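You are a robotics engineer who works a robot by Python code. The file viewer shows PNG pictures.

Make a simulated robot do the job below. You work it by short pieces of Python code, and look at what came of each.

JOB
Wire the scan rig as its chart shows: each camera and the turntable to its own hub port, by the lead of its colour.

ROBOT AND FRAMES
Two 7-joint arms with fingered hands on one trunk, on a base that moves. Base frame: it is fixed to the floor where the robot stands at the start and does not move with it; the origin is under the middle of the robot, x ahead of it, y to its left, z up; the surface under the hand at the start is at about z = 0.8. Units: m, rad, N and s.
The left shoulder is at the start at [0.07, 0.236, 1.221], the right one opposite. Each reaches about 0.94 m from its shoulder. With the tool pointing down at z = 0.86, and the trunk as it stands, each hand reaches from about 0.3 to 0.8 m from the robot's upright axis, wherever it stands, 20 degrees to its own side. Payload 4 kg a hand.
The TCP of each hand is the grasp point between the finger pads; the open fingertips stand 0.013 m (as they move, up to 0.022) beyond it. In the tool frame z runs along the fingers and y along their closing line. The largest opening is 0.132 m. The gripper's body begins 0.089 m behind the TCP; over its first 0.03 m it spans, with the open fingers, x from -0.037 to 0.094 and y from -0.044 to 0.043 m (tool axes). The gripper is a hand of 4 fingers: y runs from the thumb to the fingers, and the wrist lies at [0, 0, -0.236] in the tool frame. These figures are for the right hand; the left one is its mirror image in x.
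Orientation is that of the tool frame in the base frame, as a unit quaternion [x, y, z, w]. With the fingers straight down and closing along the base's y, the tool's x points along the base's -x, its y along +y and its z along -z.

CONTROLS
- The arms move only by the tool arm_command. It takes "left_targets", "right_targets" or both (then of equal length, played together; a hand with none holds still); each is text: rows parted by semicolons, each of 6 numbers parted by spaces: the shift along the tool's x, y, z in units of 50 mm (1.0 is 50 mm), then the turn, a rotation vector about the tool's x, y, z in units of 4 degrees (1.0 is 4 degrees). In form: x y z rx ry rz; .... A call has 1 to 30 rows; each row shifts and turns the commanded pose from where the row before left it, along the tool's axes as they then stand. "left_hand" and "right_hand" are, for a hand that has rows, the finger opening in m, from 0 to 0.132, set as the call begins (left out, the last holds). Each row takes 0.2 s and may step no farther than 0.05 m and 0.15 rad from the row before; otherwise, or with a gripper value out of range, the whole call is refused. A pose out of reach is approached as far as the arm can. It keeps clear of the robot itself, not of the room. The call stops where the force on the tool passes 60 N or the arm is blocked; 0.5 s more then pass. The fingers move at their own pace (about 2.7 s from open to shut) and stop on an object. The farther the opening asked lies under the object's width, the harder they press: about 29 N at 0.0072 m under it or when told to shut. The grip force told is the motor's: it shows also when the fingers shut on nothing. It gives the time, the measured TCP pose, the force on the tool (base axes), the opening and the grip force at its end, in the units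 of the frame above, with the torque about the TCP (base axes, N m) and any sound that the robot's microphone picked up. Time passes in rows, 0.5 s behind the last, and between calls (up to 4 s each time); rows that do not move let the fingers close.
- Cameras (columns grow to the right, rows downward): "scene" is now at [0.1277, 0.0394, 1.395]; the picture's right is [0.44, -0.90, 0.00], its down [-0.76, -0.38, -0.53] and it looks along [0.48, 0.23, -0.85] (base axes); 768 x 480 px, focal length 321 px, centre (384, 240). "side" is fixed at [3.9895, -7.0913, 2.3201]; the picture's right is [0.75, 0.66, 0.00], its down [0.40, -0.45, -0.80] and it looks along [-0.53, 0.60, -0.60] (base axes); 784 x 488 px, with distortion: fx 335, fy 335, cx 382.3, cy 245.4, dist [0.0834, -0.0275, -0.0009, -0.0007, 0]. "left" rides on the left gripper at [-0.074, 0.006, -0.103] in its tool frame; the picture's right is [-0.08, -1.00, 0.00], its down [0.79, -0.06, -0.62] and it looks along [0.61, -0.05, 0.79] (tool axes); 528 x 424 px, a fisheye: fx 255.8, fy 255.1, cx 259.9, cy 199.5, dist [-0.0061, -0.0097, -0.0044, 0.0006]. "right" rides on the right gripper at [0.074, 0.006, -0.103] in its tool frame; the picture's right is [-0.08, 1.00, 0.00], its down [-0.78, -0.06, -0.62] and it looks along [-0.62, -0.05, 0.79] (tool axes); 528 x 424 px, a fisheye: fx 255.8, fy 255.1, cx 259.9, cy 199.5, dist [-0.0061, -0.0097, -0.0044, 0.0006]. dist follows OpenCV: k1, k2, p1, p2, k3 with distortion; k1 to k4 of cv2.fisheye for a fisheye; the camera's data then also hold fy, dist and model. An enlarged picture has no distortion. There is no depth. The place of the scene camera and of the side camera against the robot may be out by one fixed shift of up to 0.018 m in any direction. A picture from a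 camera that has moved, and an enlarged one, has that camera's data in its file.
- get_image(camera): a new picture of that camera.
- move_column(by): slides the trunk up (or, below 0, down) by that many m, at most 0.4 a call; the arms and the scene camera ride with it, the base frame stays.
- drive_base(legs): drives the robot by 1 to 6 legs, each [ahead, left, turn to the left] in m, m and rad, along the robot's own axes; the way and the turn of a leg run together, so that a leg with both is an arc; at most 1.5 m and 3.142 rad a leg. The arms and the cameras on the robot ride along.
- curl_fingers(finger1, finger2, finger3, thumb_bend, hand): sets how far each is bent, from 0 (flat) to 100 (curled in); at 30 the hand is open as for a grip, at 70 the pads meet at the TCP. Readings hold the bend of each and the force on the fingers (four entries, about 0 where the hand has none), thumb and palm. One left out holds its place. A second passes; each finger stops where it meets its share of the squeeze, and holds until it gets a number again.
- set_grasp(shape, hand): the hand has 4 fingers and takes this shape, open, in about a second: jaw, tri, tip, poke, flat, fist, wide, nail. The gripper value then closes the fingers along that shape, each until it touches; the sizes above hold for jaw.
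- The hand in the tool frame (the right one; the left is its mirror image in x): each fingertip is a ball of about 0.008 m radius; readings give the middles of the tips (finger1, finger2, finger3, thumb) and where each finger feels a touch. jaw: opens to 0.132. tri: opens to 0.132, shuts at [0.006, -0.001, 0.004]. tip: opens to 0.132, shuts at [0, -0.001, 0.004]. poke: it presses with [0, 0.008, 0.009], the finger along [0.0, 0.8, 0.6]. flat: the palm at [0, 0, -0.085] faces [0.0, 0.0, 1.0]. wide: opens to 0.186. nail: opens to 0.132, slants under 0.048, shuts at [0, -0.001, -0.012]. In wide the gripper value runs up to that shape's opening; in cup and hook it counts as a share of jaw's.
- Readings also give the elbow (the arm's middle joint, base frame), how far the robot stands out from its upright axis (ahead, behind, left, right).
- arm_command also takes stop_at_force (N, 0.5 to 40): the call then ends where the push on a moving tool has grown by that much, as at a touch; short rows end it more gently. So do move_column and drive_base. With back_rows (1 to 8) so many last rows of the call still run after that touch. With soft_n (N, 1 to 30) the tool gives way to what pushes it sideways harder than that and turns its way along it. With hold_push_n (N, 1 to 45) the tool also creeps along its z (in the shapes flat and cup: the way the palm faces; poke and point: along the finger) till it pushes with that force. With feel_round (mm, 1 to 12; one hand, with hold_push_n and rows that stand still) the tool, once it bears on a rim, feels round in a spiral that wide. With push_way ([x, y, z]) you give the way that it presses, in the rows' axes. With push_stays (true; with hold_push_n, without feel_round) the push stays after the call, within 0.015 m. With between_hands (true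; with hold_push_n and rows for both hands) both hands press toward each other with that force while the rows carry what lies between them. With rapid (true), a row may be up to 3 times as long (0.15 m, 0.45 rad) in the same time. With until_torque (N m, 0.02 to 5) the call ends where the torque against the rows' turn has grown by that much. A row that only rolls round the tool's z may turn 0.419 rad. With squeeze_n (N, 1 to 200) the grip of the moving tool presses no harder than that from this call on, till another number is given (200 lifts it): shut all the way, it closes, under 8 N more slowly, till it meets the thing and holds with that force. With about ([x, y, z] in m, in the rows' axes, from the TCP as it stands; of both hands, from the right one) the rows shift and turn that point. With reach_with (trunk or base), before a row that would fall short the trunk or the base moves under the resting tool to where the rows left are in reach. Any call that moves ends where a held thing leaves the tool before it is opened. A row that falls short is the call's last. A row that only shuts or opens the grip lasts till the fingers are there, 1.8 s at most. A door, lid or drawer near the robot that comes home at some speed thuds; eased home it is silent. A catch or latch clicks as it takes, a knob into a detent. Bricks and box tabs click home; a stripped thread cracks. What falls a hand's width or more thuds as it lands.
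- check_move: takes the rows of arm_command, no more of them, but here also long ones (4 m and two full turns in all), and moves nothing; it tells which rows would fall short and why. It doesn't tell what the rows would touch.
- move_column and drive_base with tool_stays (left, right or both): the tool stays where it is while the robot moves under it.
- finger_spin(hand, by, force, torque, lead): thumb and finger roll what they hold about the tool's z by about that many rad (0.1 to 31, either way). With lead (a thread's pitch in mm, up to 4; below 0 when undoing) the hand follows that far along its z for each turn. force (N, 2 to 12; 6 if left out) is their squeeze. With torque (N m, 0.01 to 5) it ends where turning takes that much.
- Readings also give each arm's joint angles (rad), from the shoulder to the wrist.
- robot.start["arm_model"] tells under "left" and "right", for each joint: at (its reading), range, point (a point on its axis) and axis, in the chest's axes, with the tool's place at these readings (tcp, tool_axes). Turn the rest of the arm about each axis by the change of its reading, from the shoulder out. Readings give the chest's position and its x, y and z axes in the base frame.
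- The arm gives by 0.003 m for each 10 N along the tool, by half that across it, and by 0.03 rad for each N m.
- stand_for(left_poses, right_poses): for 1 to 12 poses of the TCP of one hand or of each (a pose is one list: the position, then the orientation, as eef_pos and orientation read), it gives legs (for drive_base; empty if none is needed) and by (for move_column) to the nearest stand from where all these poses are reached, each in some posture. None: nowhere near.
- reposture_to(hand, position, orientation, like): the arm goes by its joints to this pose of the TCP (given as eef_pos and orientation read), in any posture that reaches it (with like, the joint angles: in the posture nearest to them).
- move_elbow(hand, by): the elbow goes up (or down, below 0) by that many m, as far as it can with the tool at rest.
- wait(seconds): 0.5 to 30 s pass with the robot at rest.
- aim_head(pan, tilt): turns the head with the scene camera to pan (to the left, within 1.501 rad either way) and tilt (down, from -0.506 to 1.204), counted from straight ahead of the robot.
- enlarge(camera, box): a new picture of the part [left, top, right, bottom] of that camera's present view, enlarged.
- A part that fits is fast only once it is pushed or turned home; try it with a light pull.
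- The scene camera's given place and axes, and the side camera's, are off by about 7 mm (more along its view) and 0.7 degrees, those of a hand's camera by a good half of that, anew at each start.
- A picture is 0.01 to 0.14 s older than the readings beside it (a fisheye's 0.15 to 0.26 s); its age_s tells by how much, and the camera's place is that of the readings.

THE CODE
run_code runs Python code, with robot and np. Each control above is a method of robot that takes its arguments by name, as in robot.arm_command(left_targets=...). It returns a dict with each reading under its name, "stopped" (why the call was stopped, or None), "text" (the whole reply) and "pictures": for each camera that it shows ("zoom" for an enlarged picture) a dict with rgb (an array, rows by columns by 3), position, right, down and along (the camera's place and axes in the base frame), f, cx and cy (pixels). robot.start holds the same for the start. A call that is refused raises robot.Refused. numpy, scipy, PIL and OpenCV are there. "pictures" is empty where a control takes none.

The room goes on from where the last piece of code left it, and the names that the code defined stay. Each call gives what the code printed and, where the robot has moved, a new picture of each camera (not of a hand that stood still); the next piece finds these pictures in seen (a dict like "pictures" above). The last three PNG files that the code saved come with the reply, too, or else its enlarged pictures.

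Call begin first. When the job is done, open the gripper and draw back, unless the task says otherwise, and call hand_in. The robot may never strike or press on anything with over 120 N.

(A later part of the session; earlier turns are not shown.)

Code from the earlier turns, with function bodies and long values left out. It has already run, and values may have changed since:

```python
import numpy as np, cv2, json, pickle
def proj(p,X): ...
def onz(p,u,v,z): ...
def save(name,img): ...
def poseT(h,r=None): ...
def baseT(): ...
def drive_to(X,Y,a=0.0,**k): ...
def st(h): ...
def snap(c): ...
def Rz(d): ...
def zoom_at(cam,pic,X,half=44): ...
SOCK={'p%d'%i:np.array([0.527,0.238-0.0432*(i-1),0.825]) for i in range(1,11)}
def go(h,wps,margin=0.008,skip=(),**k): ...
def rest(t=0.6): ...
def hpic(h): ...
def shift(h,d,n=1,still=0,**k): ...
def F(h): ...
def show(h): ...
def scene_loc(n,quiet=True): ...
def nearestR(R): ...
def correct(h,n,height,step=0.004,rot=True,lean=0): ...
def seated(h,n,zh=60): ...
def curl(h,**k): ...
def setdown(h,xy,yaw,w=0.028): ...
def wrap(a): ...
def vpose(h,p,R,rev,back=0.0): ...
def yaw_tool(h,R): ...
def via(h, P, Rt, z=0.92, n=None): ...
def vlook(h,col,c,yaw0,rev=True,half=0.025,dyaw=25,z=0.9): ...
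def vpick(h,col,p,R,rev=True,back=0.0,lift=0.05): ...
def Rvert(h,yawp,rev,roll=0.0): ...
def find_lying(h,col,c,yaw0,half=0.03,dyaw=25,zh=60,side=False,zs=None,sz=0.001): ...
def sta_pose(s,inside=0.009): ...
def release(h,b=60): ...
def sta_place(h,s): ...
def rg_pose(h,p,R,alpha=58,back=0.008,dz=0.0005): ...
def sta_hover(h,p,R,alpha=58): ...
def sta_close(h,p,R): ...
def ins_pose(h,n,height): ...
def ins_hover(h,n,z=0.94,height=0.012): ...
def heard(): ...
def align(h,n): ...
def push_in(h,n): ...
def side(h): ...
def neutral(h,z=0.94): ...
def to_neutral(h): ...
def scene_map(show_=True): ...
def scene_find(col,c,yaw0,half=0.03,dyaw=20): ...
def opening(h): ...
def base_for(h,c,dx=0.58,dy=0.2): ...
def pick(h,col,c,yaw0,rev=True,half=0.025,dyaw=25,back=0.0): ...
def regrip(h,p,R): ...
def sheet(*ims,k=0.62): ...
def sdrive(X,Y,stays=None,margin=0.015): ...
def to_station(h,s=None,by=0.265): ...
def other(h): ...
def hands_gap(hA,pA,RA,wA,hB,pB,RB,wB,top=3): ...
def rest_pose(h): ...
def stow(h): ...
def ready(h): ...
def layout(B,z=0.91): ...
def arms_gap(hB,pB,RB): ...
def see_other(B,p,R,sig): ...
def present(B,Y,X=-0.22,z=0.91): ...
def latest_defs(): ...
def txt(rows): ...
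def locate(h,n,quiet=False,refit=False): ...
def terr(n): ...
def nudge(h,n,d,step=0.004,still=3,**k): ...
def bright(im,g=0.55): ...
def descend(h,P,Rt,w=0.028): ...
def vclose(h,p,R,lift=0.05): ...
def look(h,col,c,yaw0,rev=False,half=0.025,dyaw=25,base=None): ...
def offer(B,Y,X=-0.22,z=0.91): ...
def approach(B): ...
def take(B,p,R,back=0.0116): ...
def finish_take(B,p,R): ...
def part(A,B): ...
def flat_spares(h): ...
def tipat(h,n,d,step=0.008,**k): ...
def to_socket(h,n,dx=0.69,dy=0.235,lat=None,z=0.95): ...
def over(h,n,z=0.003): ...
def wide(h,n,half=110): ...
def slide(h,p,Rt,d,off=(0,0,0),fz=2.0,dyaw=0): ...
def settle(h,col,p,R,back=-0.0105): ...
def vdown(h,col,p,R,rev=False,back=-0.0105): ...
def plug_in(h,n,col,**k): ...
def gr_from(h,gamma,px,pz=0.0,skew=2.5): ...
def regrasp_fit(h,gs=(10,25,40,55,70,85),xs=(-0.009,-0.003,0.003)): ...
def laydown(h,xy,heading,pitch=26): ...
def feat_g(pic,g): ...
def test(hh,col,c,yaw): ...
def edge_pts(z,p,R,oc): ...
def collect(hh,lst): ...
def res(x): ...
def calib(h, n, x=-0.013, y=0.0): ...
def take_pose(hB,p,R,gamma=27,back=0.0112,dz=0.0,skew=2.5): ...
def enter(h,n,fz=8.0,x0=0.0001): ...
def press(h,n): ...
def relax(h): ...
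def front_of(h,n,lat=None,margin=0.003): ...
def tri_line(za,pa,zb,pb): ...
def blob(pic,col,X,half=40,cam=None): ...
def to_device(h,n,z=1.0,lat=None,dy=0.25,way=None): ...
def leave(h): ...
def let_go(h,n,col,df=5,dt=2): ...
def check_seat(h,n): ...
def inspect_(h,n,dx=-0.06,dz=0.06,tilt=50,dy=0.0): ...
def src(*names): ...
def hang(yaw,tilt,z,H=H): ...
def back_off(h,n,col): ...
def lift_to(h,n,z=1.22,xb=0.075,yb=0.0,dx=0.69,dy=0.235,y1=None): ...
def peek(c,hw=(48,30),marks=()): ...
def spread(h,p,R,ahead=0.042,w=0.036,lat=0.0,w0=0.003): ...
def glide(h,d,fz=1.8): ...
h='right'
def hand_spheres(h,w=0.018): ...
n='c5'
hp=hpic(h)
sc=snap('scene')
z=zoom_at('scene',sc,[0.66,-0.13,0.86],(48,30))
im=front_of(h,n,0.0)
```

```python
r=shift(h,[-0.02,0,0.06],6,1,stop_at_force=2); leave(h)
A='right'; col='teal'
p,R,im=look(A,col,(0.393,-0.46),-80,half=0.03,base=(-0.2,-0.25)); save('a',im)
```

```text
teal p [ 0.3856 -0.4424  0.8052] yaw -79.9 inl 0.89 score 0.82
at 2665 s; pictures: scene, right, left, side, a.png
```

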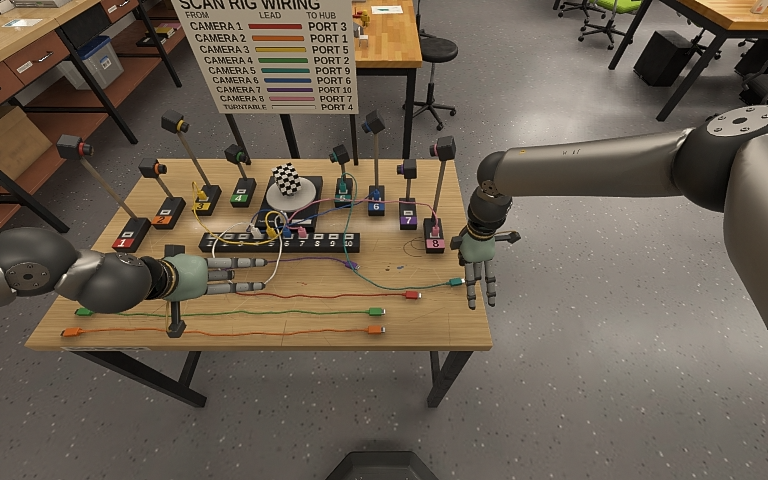

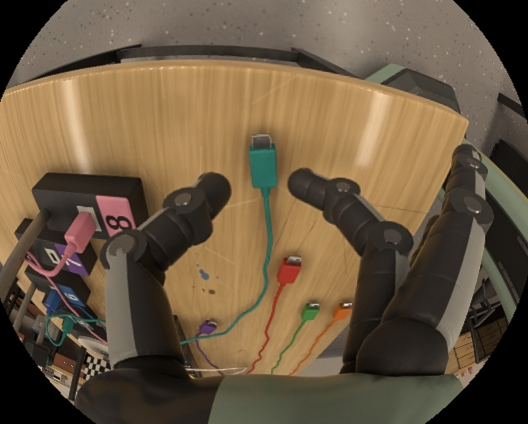

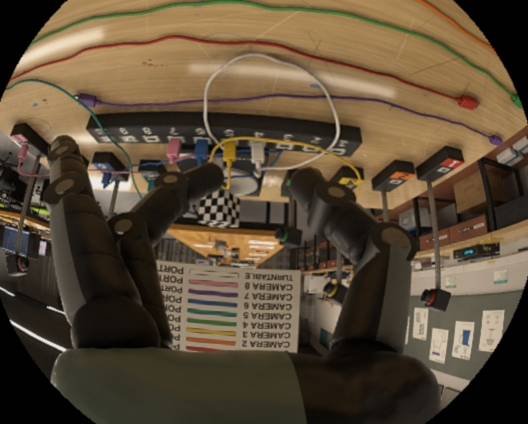

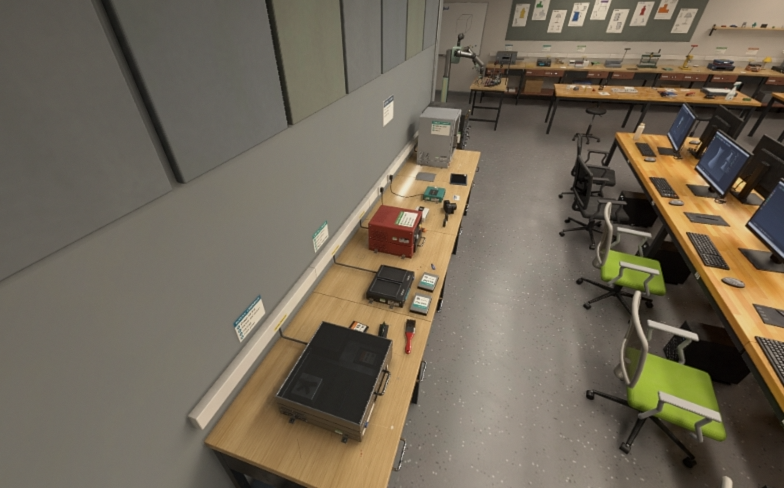

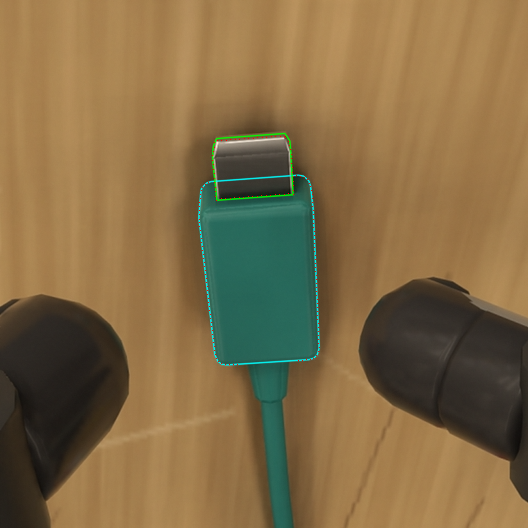

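```python
p,R,im1=vdown(A,col,p,R,back=-0.0108); im2=vclose(A,p,R)
pa,Ra=poseT(A); go(A,[(np.r_[pa[0],pa[1]+0.04,0.92],Ra)],stop_at_force=2)
im0=offer('left',-0.25,z=0.92); p,R,im=approach('left'); sheet(im2,im0,im,k=0.7)
```

```text
teal p [ 0.3868 -0.443   0.8054] yaw -80.0 inl 0.91 score 0.86
teal p [ 0.3868 -0.4434  0.8055] yaw -80.0 inl 0.88 score 0.81
teal p [ 0.3869 -0.4428  0.8059] yaw -80.0 inl 0.78 score 0.76
teal p [ 0.3886 -0.4441  0.8046] yaw -80.1 inl 0.94 score 0.89
down: heights [9.2 9.7] ff [0.0, 3.6, 0.1, 0.0, 3.4, 0.0] F [-0.3 -0.1  7.3] tips in plug [[10.4, -20.9, 4.1], [10.5, 24.0, 4.6]]
inhand: pinch in plug [10.5  1.   3.6] gamma 90.2 change [-1.8 -0.8 -0.4] [1.  0.1 1.9] inl 0.94 score 0.88
inhand: pinch in plug [11.6  1.   5.2] gamma 89.6 change [-1.1 -0.  -1.5] [0.3 0.6 0.1] inl 0.96 score 0.87
ff [0.2, 14.6, 0.0, 0.0, 14.6, 0.0] open 0.0133 F [ 0.  -0.   0.1]
inhand: pinch in plug [11.6  1.1  4.9] gamma 90.6 change [0.1 0.  0.1] [ 0.2 -1.  -0.2] inl 0.80 score 0.78
[(('finger', 'thumb'), 0.0054), (('thumb', 'finger'), 0.0072), (('palm', 'cam'), 0.0194), (('thumb', 'thumb'), 0.025)]
seen: off [ 1.5  1.9 -0.2] [ 0.7 -1.5 -0.2] score 0.95
at 2702 s; pictures: scene, right, left, side, a.png
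```

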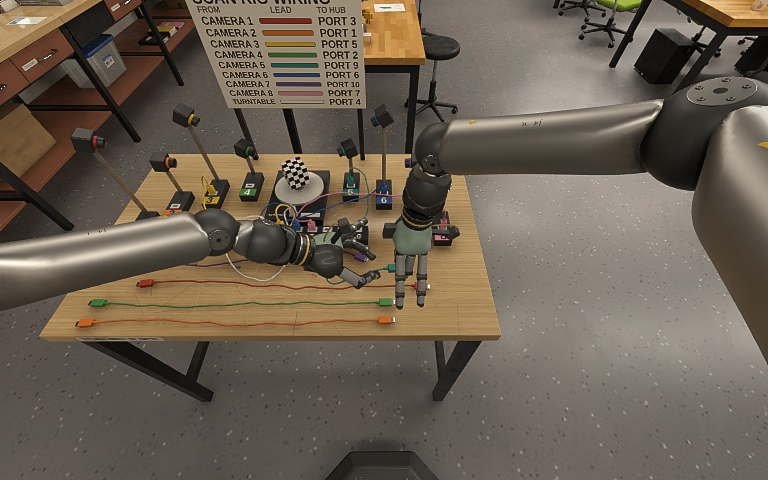

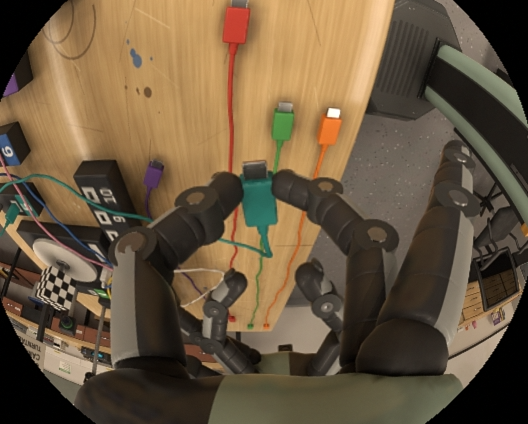

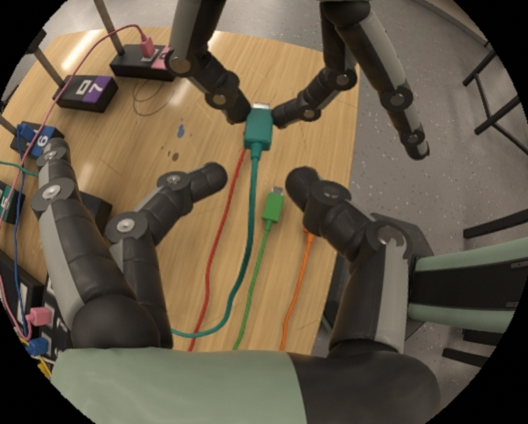

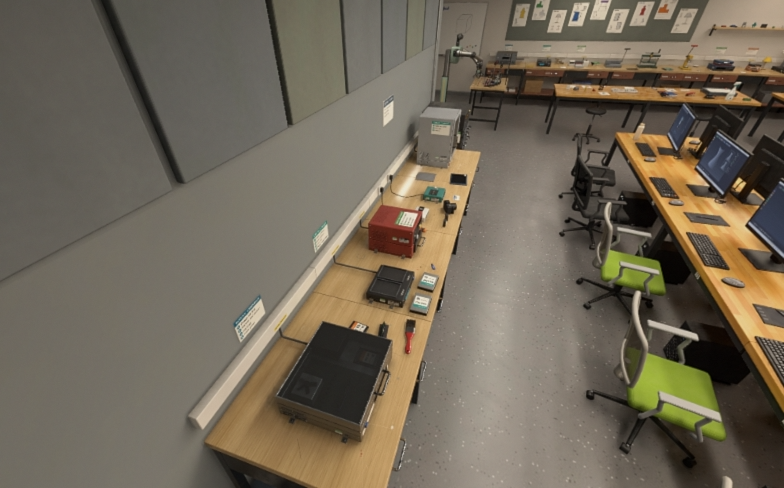

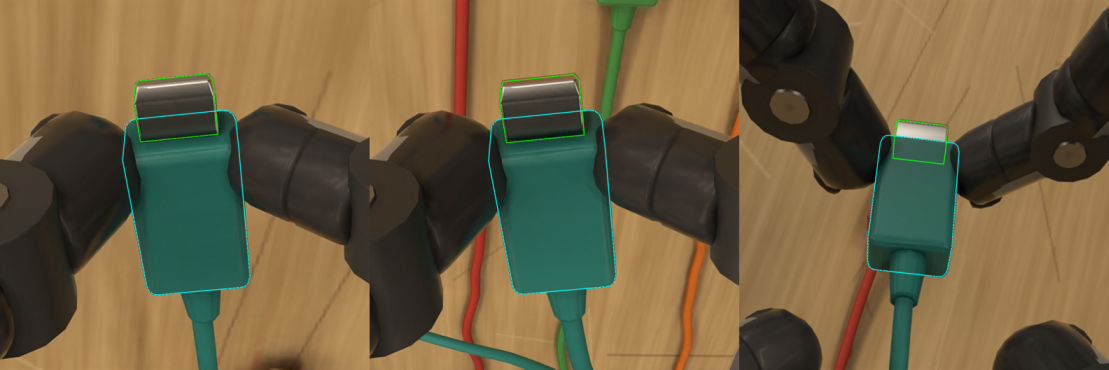

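```python
im=take('left',p,R,back=0.0120); h='left'; n='p9'
P,Rt=lift_to(h,n,z=1.22,xb=0.01,yb=-0.09,y1=-0.22); st(h); save('a',im); save('b',peek([0.6,-0.2,0.9],(128,80)))
```

```text
seen: off [-1.1 -0.2 -1.3] [-0.  -0.1  0.3] score 0.96
seen: off [-0.  -0.8  0.9] [ 0.1 -0.2  0.1] score 0.95
seen: off [ 0.3  0.2 -1.3] [ 0.3  0.2 -0.1] score 0.94
seen: off [ 0.  -0.7  0.9] [-0.1 -0.2 -0.1] score 0.94
tips in plug [[-12.3, 22.4, -0.2], [-11.7, -24.1, 0.1]]
B [0.0, 4.2, 0.1, 0.0, 4.7, 0.2] A [0.0, 14.4, 0.0, 0.0, 14.8, 0.0] [-0.5 -0.3 -0.1]
seen: off [-0.1  0.3 -0.1] [ 0.3  0.3 -0.4] score 0.92
B [0.0, 11.9, 0.0, 0.1, 12.5, 0.0] tips in plug [[-12.3, 14.0, -0.1], [-11.9, -16.0, 0.5]]
inhand: pinch in plug [-10.9  -1.5  -0.7] gamma 27.1 change [-0.6  0.1  0.8] [-0.9 -0.5 -0.1] inl 1.00 score 0.96
ff [0.1, 21.3, 0.0, 0.1, 21.3, 0.0]
left p [ 0.5289 -0.2031  1.2179] z [ 0.4557 -0.0535 -0.8885] y [-0.0237 -0.9986  0.0479] w 0.1058 gf 21.0 F [-0.2  0.  -0.1] q [2.126, 0.457, -2.002, 1.527, -1.131, 0.11, 1.082] elb [0.19 0.02 1.52]
at 2750 s; pictures: scene, right, left, side, a.png, b.png
```

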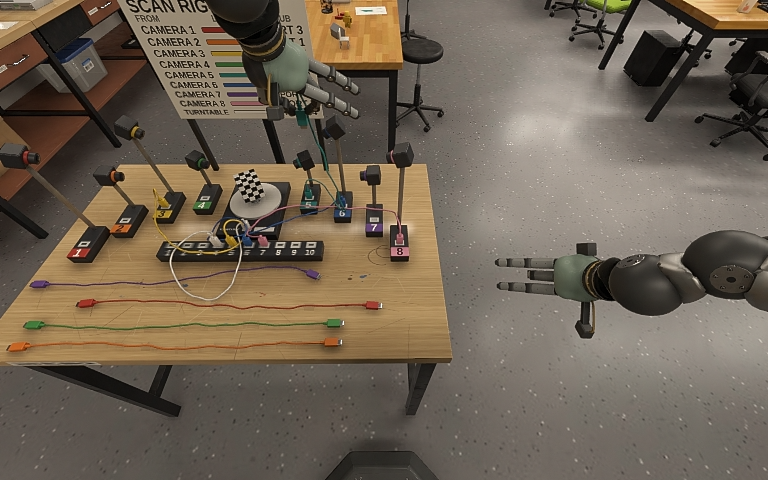

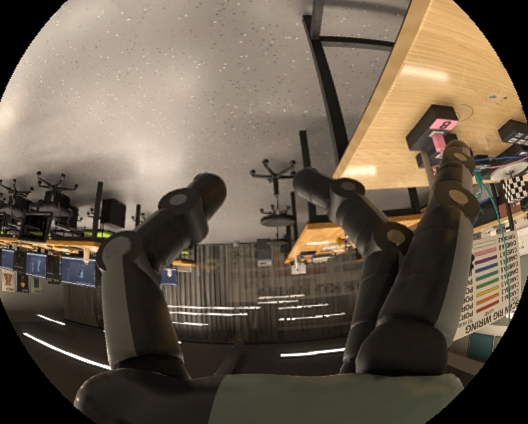

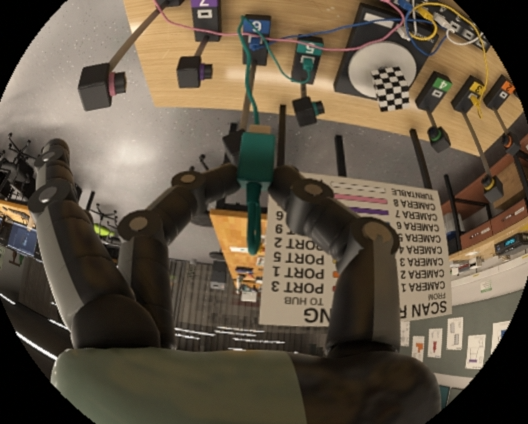

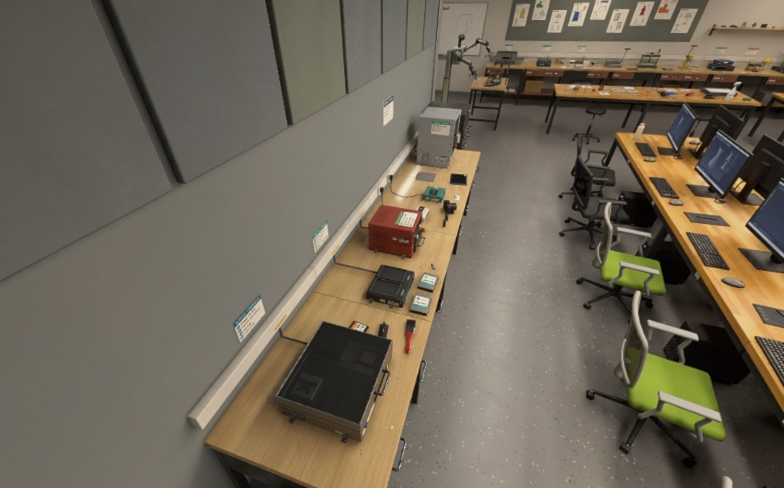

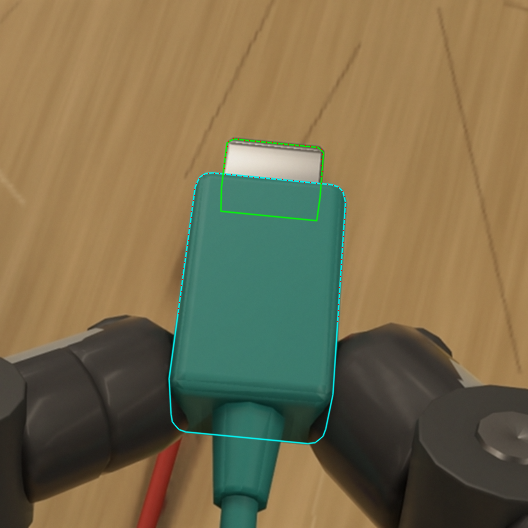

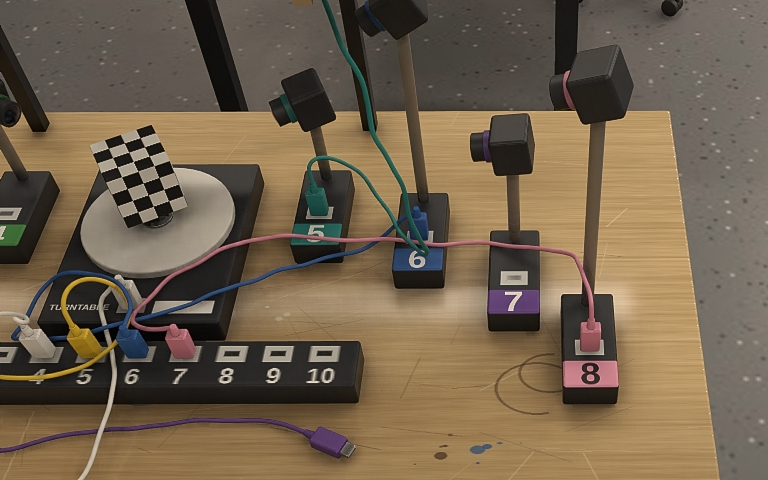

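```python
go(h,[(np.r_[0.525,-0.235,1.12],Rt),(np.r_[0.53,-0.21,1.03],Rt)],step=0.012,stop_at_force=2.0); rest(1); save('a',peek([0.56,-0.2,0.85],(96,60)))
```

```text
at 2759 s; pictures: scene, left, side, a.png
```

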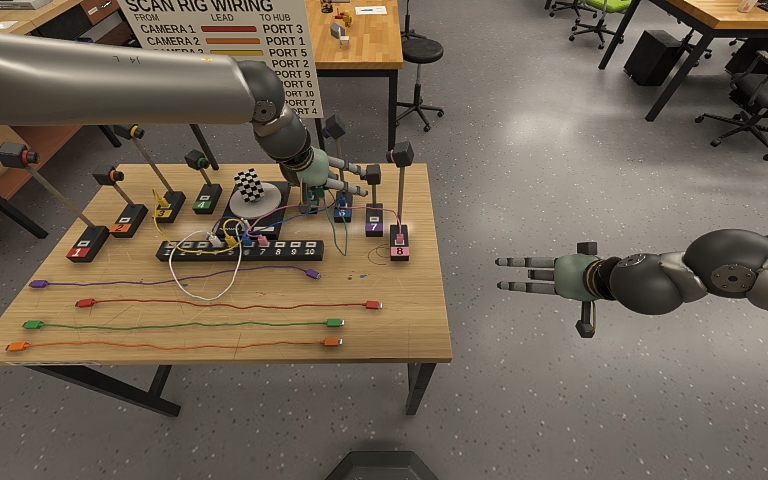

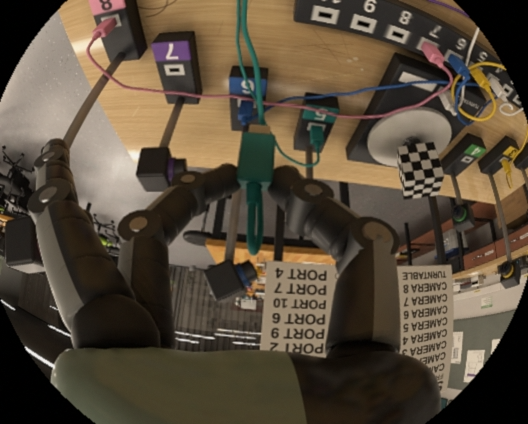

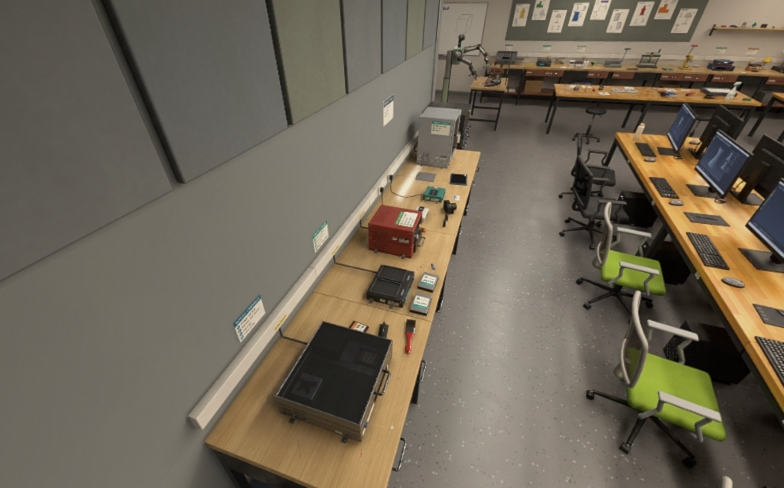

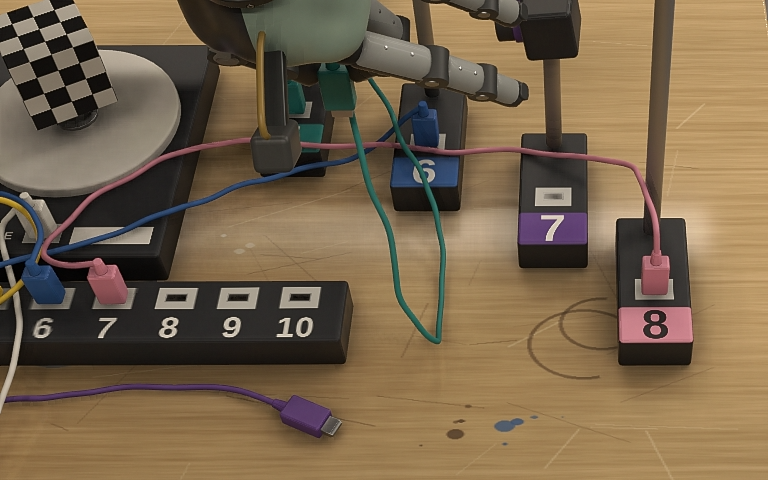

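```python
go(h,[(np.r_[0.555,-0.19,0.95],Rt),(np.r_[0.555,P[1]-0.01,0.925],Rt)],step=0.012,stop_at_force=2.0,margin=0.005)
im=front_of(h,n,0.0); sheet(im,wide(h,n),k=0.9); save('b',peek([0.56,-0.2,0.85],(96,60)))
```

```text
clear at seat [(0.0159, 'hub', 'thumb'), (0.03, 'boot_p7', 'thumb'), (0.0342, 'plug_p7', 'thumb')]
tip err [-20.9   2.    9.8] turn [-0.   0.1 -0.2] plug inl 0.96 sock inl 0.90 F [ 0.4 -0.   0. ]
at 2771 s; pictures: scene, left, side, a.png, b.png
```

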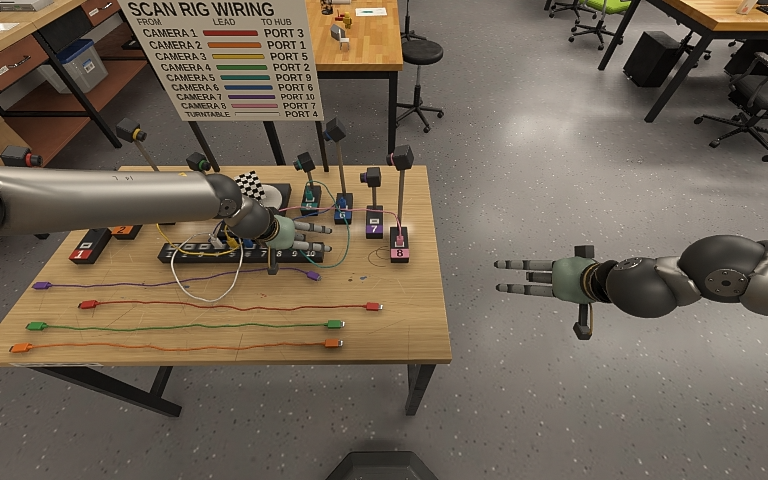

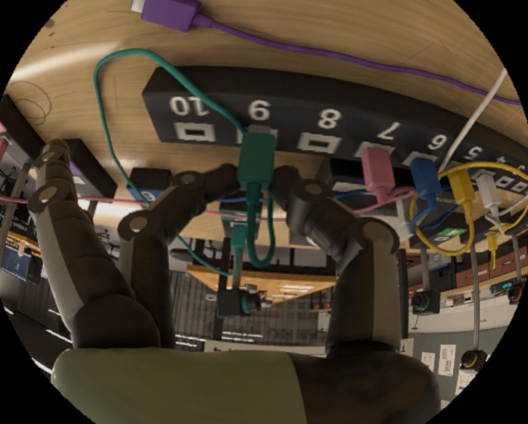

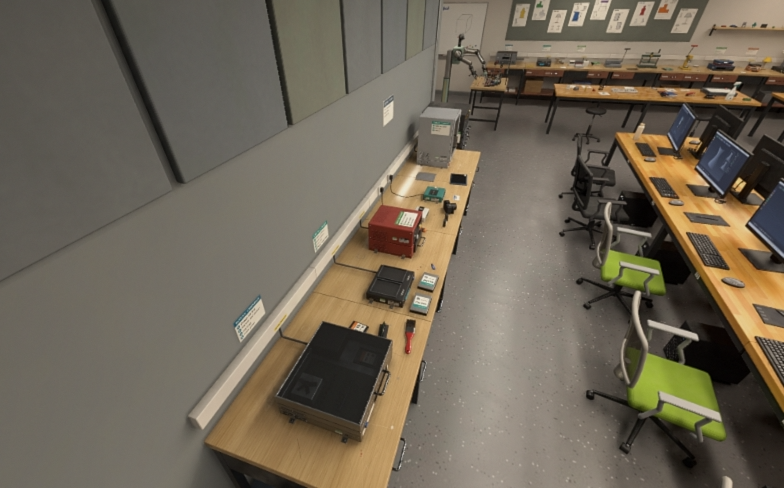

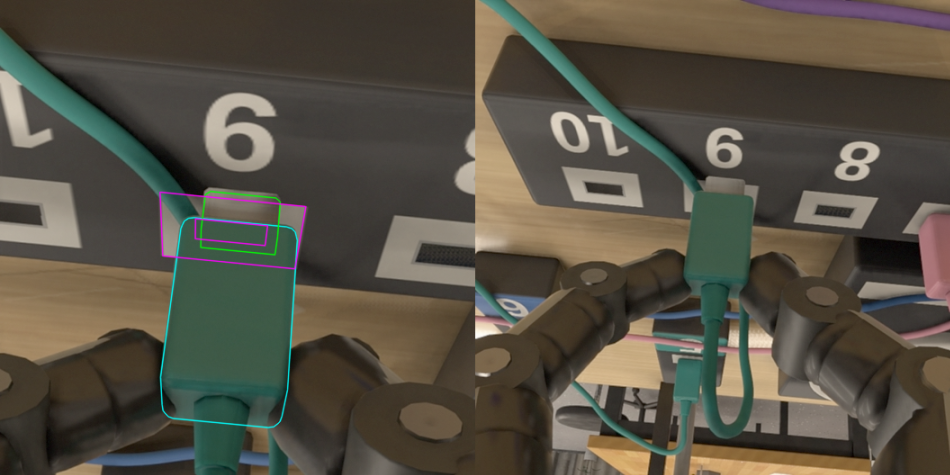

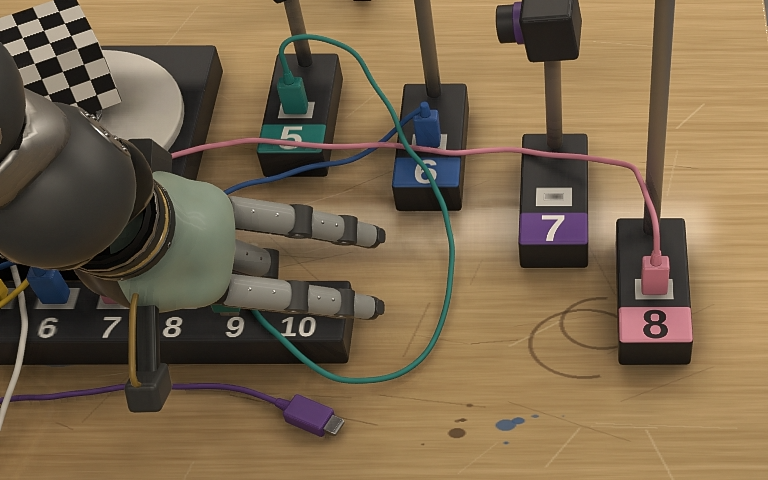

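```python
calib(h,n,x=-0.022,y=0.002)
nudge(h,n,[-0.020,0.002,0.0015],stop_at_force=3); nudge(h,n,[-0.012,-0.013,0.0015],stop_at_force=3); r=nudge(h,n,[0.003,-0.013,0.0015],stop_at_force=3); print(F(h).round(1)); i1=wide(h,n,80)
nudge(h,n,[0.003,0,0.002],stop_at_force=3); nudge(h,n,[0,0,0.005],stop_at_force=3); rest(0.5); im=locate(h,n); sheet(i1,im,wide(h,n,80),k=0.75)
```

```text
touch [-0.3, -0.1, -0.3, 0.8, 2.0] tip [-22.3   2.    0.2] -> along ray 0.8 mm
tip err [-22.4   1.5   2.4] turn [ 0.   0.1 -0.2] plug inl 0.85 sock inl 0.94 F [0.2 0.  0. ]
[-0.2  0.2 -0.2]
tip err [ 0.4 -0.   4.2] turn [-0.   0.1 -0.2] plug inl 0.86 sock inl 0.99 F [-0.  -0.  -0.1]
at 2788 s; pictures: scene, left, side, a.png
```

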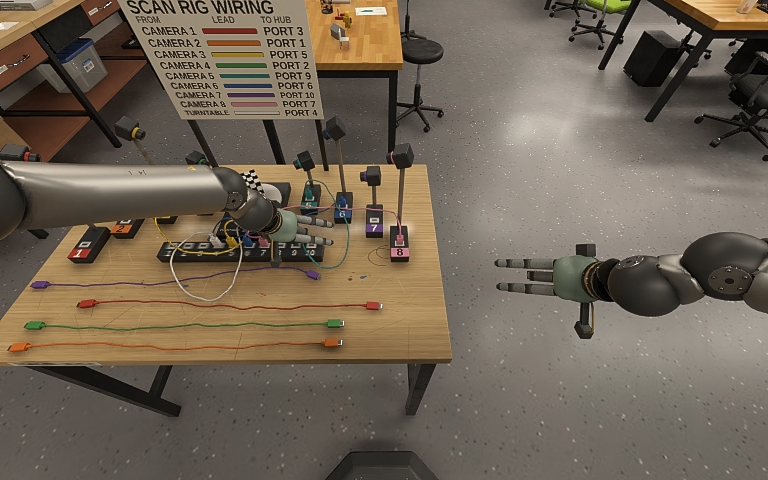

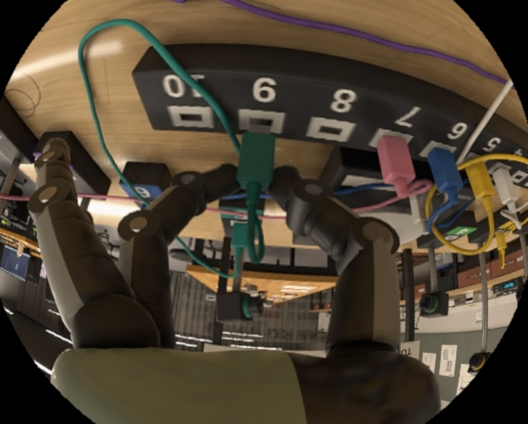

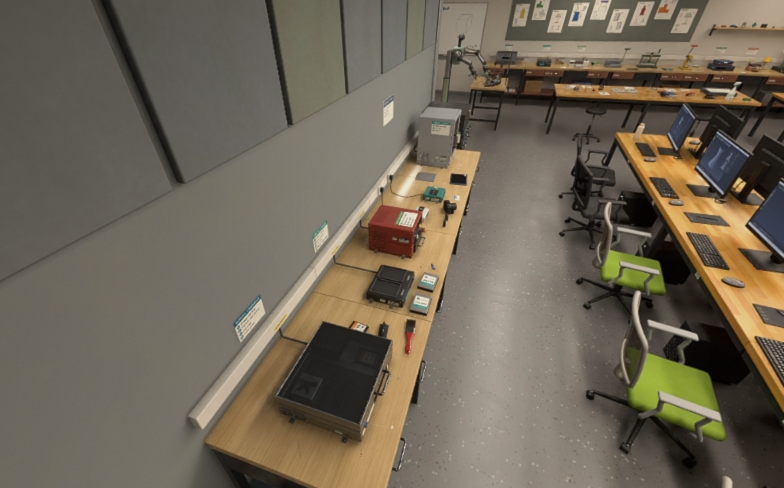

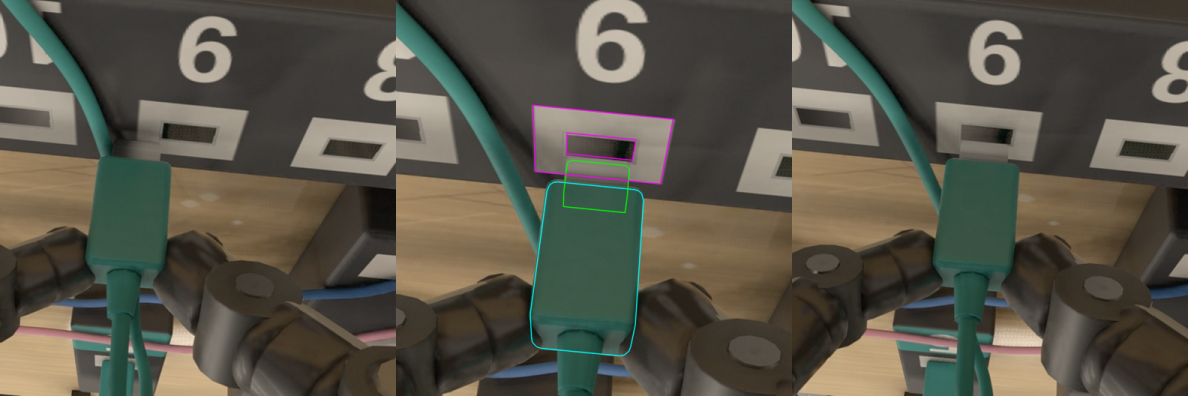

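```python
nudge(h,n,[0,0,0.003],stop_at_force=4); rest(0.5); locate(h,n); plug_in(h,n,'teal')
```

```text
tip err [-0.  -0.1  3.3] turn [-0.   0.1 -0.2] plug inl 0.85 sock inl 1.00 F [ 0.3 -0.1 -0.3]
tip err [-0.1 -0.4  1.3] turn [-0.   0.1 -0.2] plug inl 0.82 sock inl 0.96 F [-0.1  0.1  0. ]
[0.4, 0.7, 1.1, 2.6, 3.2, 3.6, 5.0, 5.5, 6.6, 6.8]
tip err [ 0.4  0.  -3.9] turn [0.8 0.7 0.5] plug inl 0.86 sock inl 0.99 F [-0.1  1.   7.1]
  > heard: snap
[8.4, 9.4, 10.1, 8.7, 'snap', 8.1, 8.6, 10.1, 12.6, 14.1] F [-1.3  2.1 14.1]
tip err [ 0.6 -0.2 -9.4] turn [0.2 0.9 0.2] plug inl 0.92 sock inl 0.85 F [-1.5  2.4 14.9]
relaxed [1.7 1.7 1.7]
released ff [0.0, 0.0, 0.1, 0.0, 0.1, 0.0] open 0.0234 F [-0.1  0.   0.1]
[-0.   0.4 -0.2] [-0.7  0.1  0.2]
seated p9 gap mm 0.17 inl 0.96 1.00
at 2818 s; pictures: scene, left, side, a.png
```

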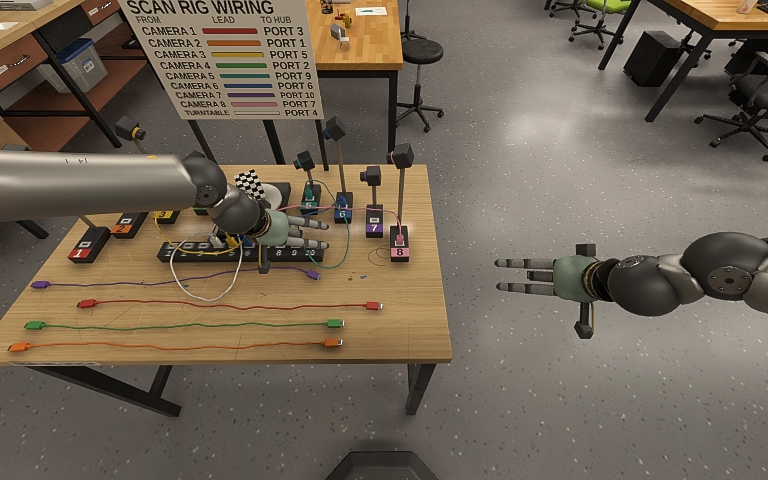

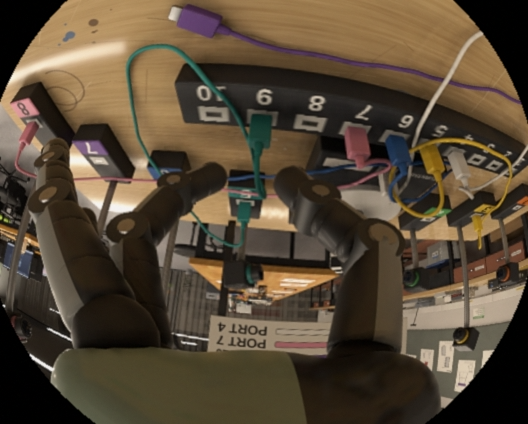

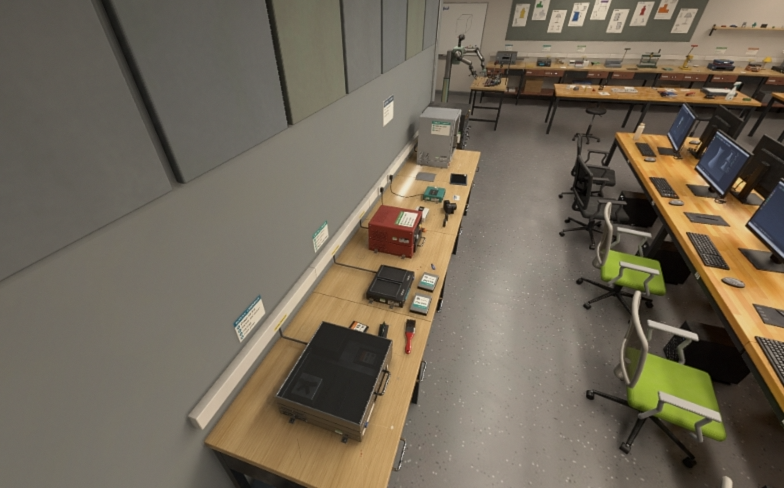

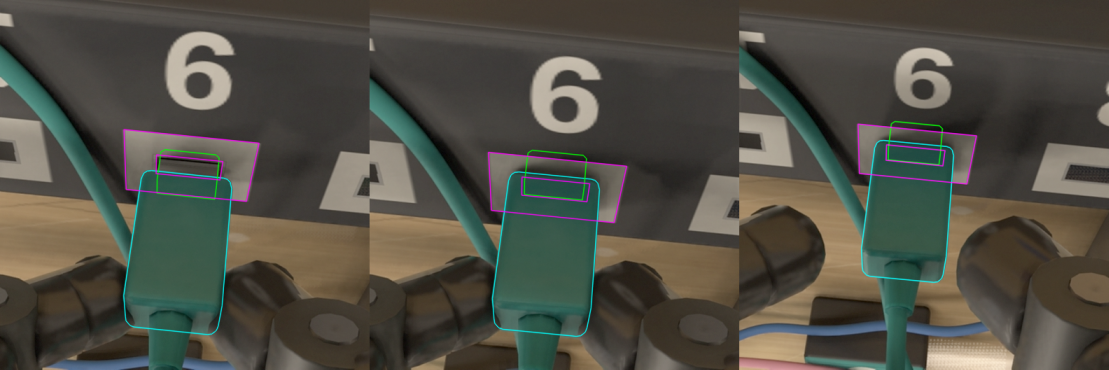

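```python
leave(h); A='left'; col='purple'
p,R,im=look(A,col,(0.413,0.50),85,half=0.03); save('a',im)
```

```text
purple p [0.4169 0.528  0.8058] yaw 90.6 inl 0.99 score 0.95
at 2837 s; pictures: scene, right, left, side, a.png
```

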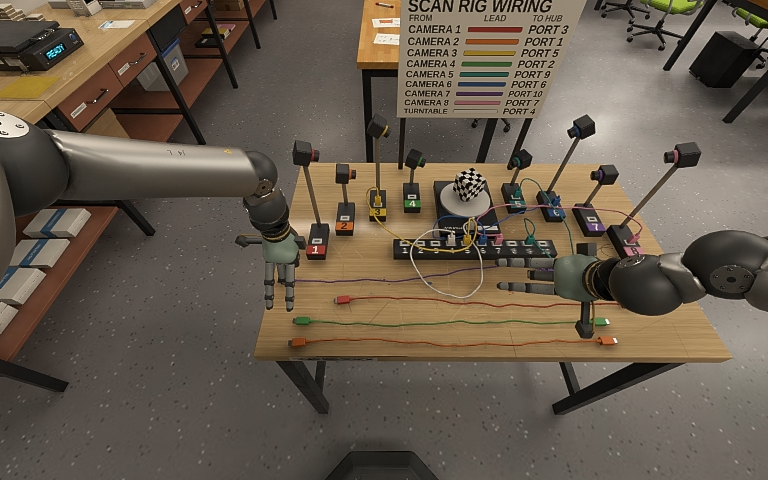

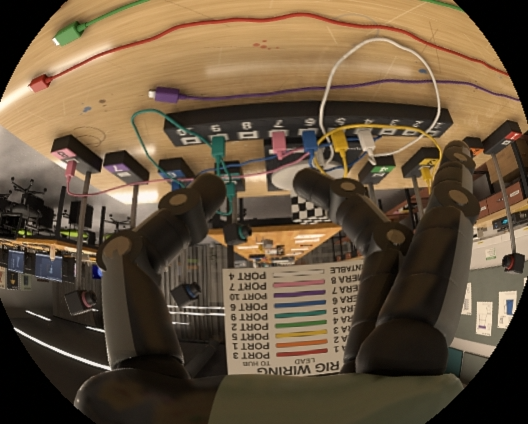

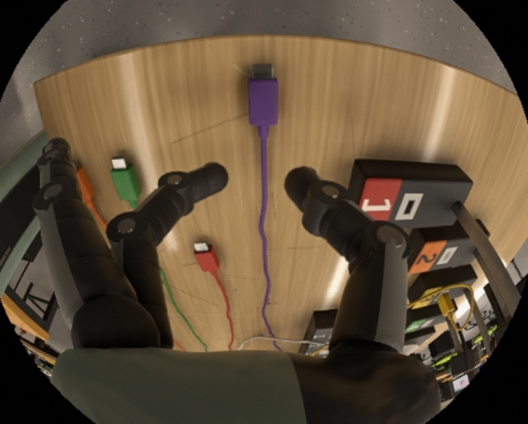

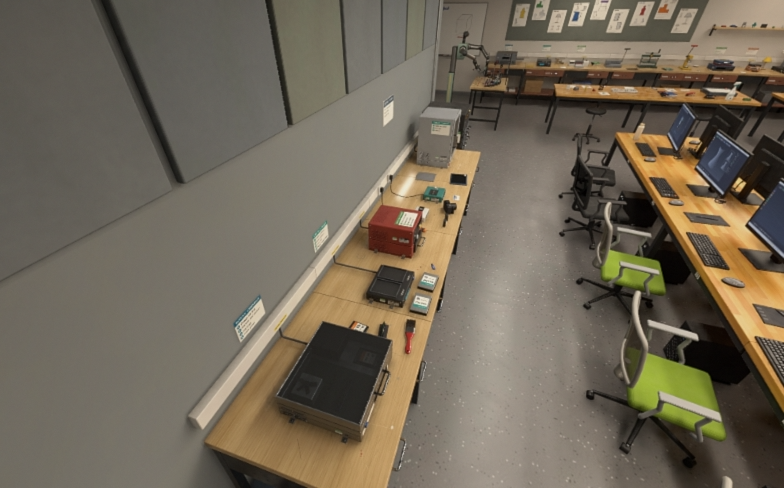

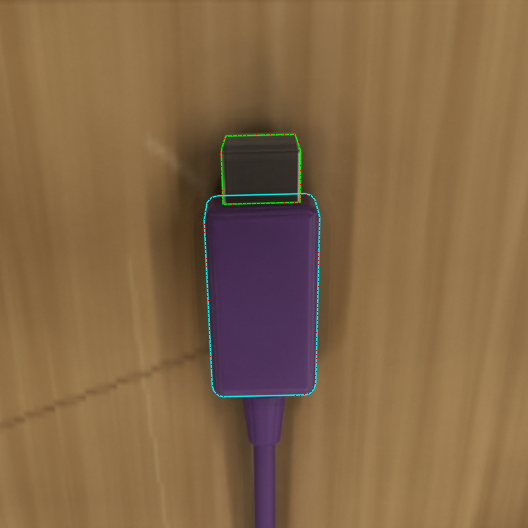

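```python
p,R,im1=vdown(A,col,p,R,back=-0.0108); im2=vclose(A,p,R)
sdrive(-0.30,0.25,stays=A); pa,Ra=poseT(A)
go(A,[((0.33,0.52,0.88),Rz(10)@Ra),((0.24,0.48,0.885),Rz(20)@Ra)],step=0.008,stop_at_force=1.5); rest(0.5)
save('a',im2); save('b',peek([0.40,0.12,0.8],(128,80)))
```

```text
purple p [0.4169 0.5283 0.8061] yaw 90.9 inl 0.89 score 0.85
purple p [0.4165 0.528  0.8059] yaw 90.5 inl 0.98 score 0.89
purple p [0.4161 0.5294 0.8052] yaw 90.5 inl 0.98 score 0.89
down: heights [ 9.9 11.9] ff [0.1, 4.1, 0.0, 0.1, 3.0, 0.1] F [-0.9  2.1  6.7] tips in plug [[9.9, 23.1, 4.4], [10.9, -21.6, 6.3]]
inhand: pinch in plug [9.5 1.1 3.4] gamma 89.2 change [-0.8 -2.1  0.7] [-1.3  0.1 -0.3] inl 1.00 score 0.89
inhand: pinch in plug [10.3  1.   4.7] gamma 89.0 change [-0.8  0.1 -1.3] [-0.2  0.2 -0.1] inl 0.98 score 0.88
ff [0.0, 14.7, 0.0, 0.0, 14.6, 0.0] open 0.0132 F [-0.1 -0.3  0.1]
  > cut short: leg 1
at 2866 s; pictures: scene, right, left, side, a.png, b.png
```

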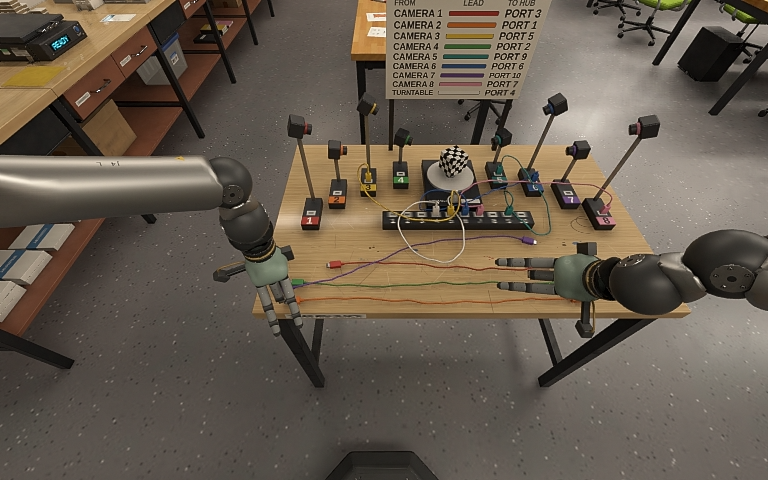

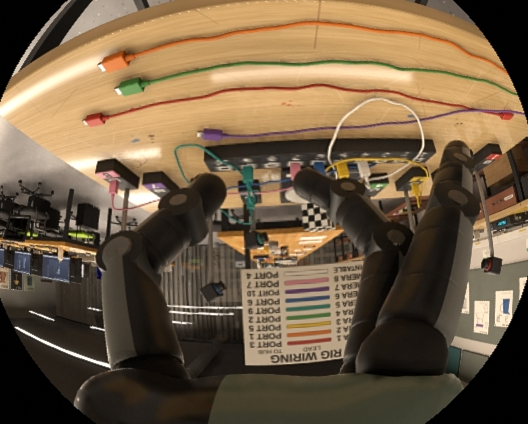

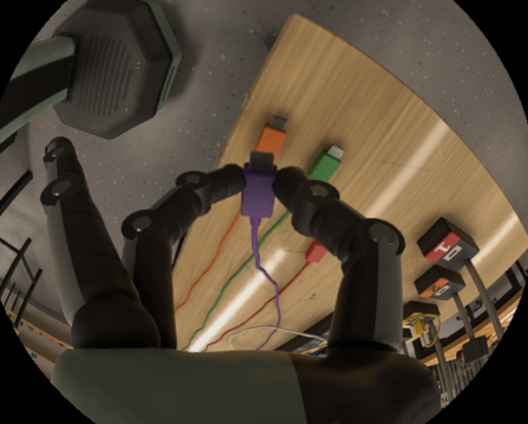

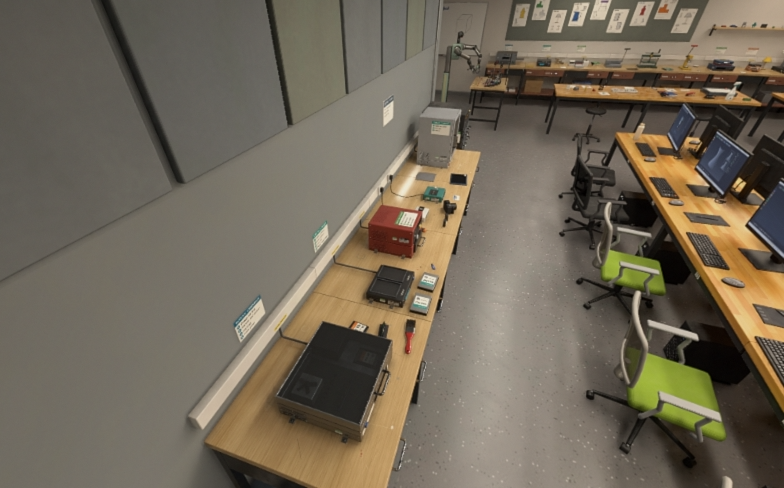

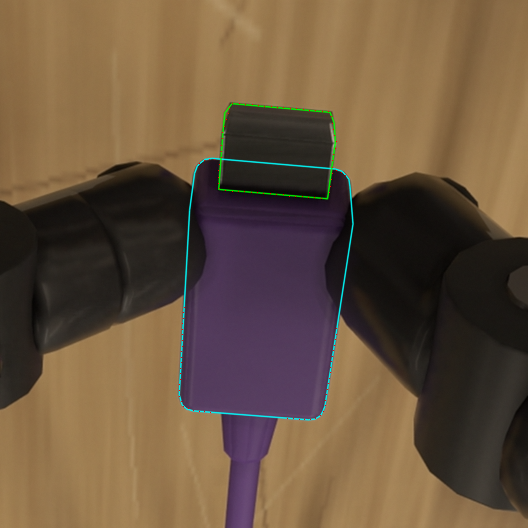

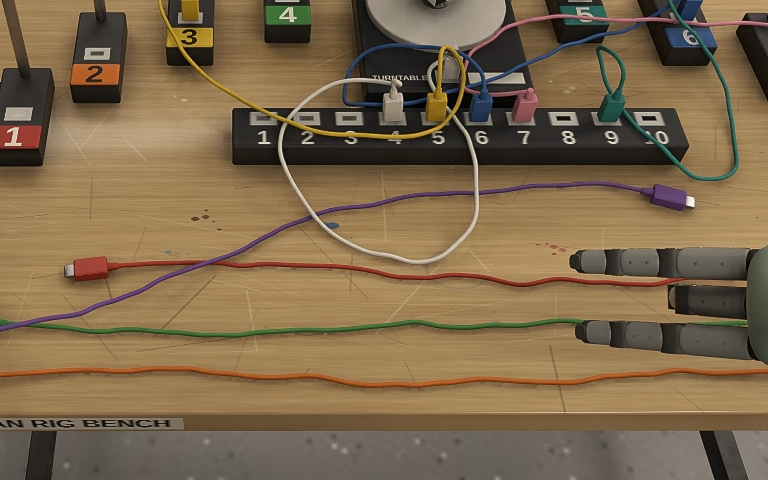

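```python
pa,Ra=poseT(A); print(baseT(),yaw_tool(A,Ra))
go(A,[((0.24,0.38,0.885),Rz(25)@Ra),((0.245,0.28,0.885),Rz(45)@Ra)],step=0.008,stop_at_force=1.5); i1=peek([0.40,0.10,0.8],(128,80))
b=baseT(); r=drive_to(b[0],b[1]-0.25,0,stop_at_force=2); i2=peek([0.40,0.0,0.8],(128,80)); st(A); sheet(i1,i2,k=0.9)
```

```text
[-0.2782  0.2596  0.0043] -69.0567255179621
left p [0.2437 0.0226 0.8849] z [ 0.0063 -0.0006 -1.    ] y [-0.4111 -0.9116 -0.0021] w 0.1064 gf 14.5 F [-0.2  0.6  1.2] q [1.388, 0.19, -1.803, 1.4, -1.272, -0.141, 0.785] elb [0.13 0.27 1.28]
at 2880 s; pictures: scene, right, left, side, a.png
```

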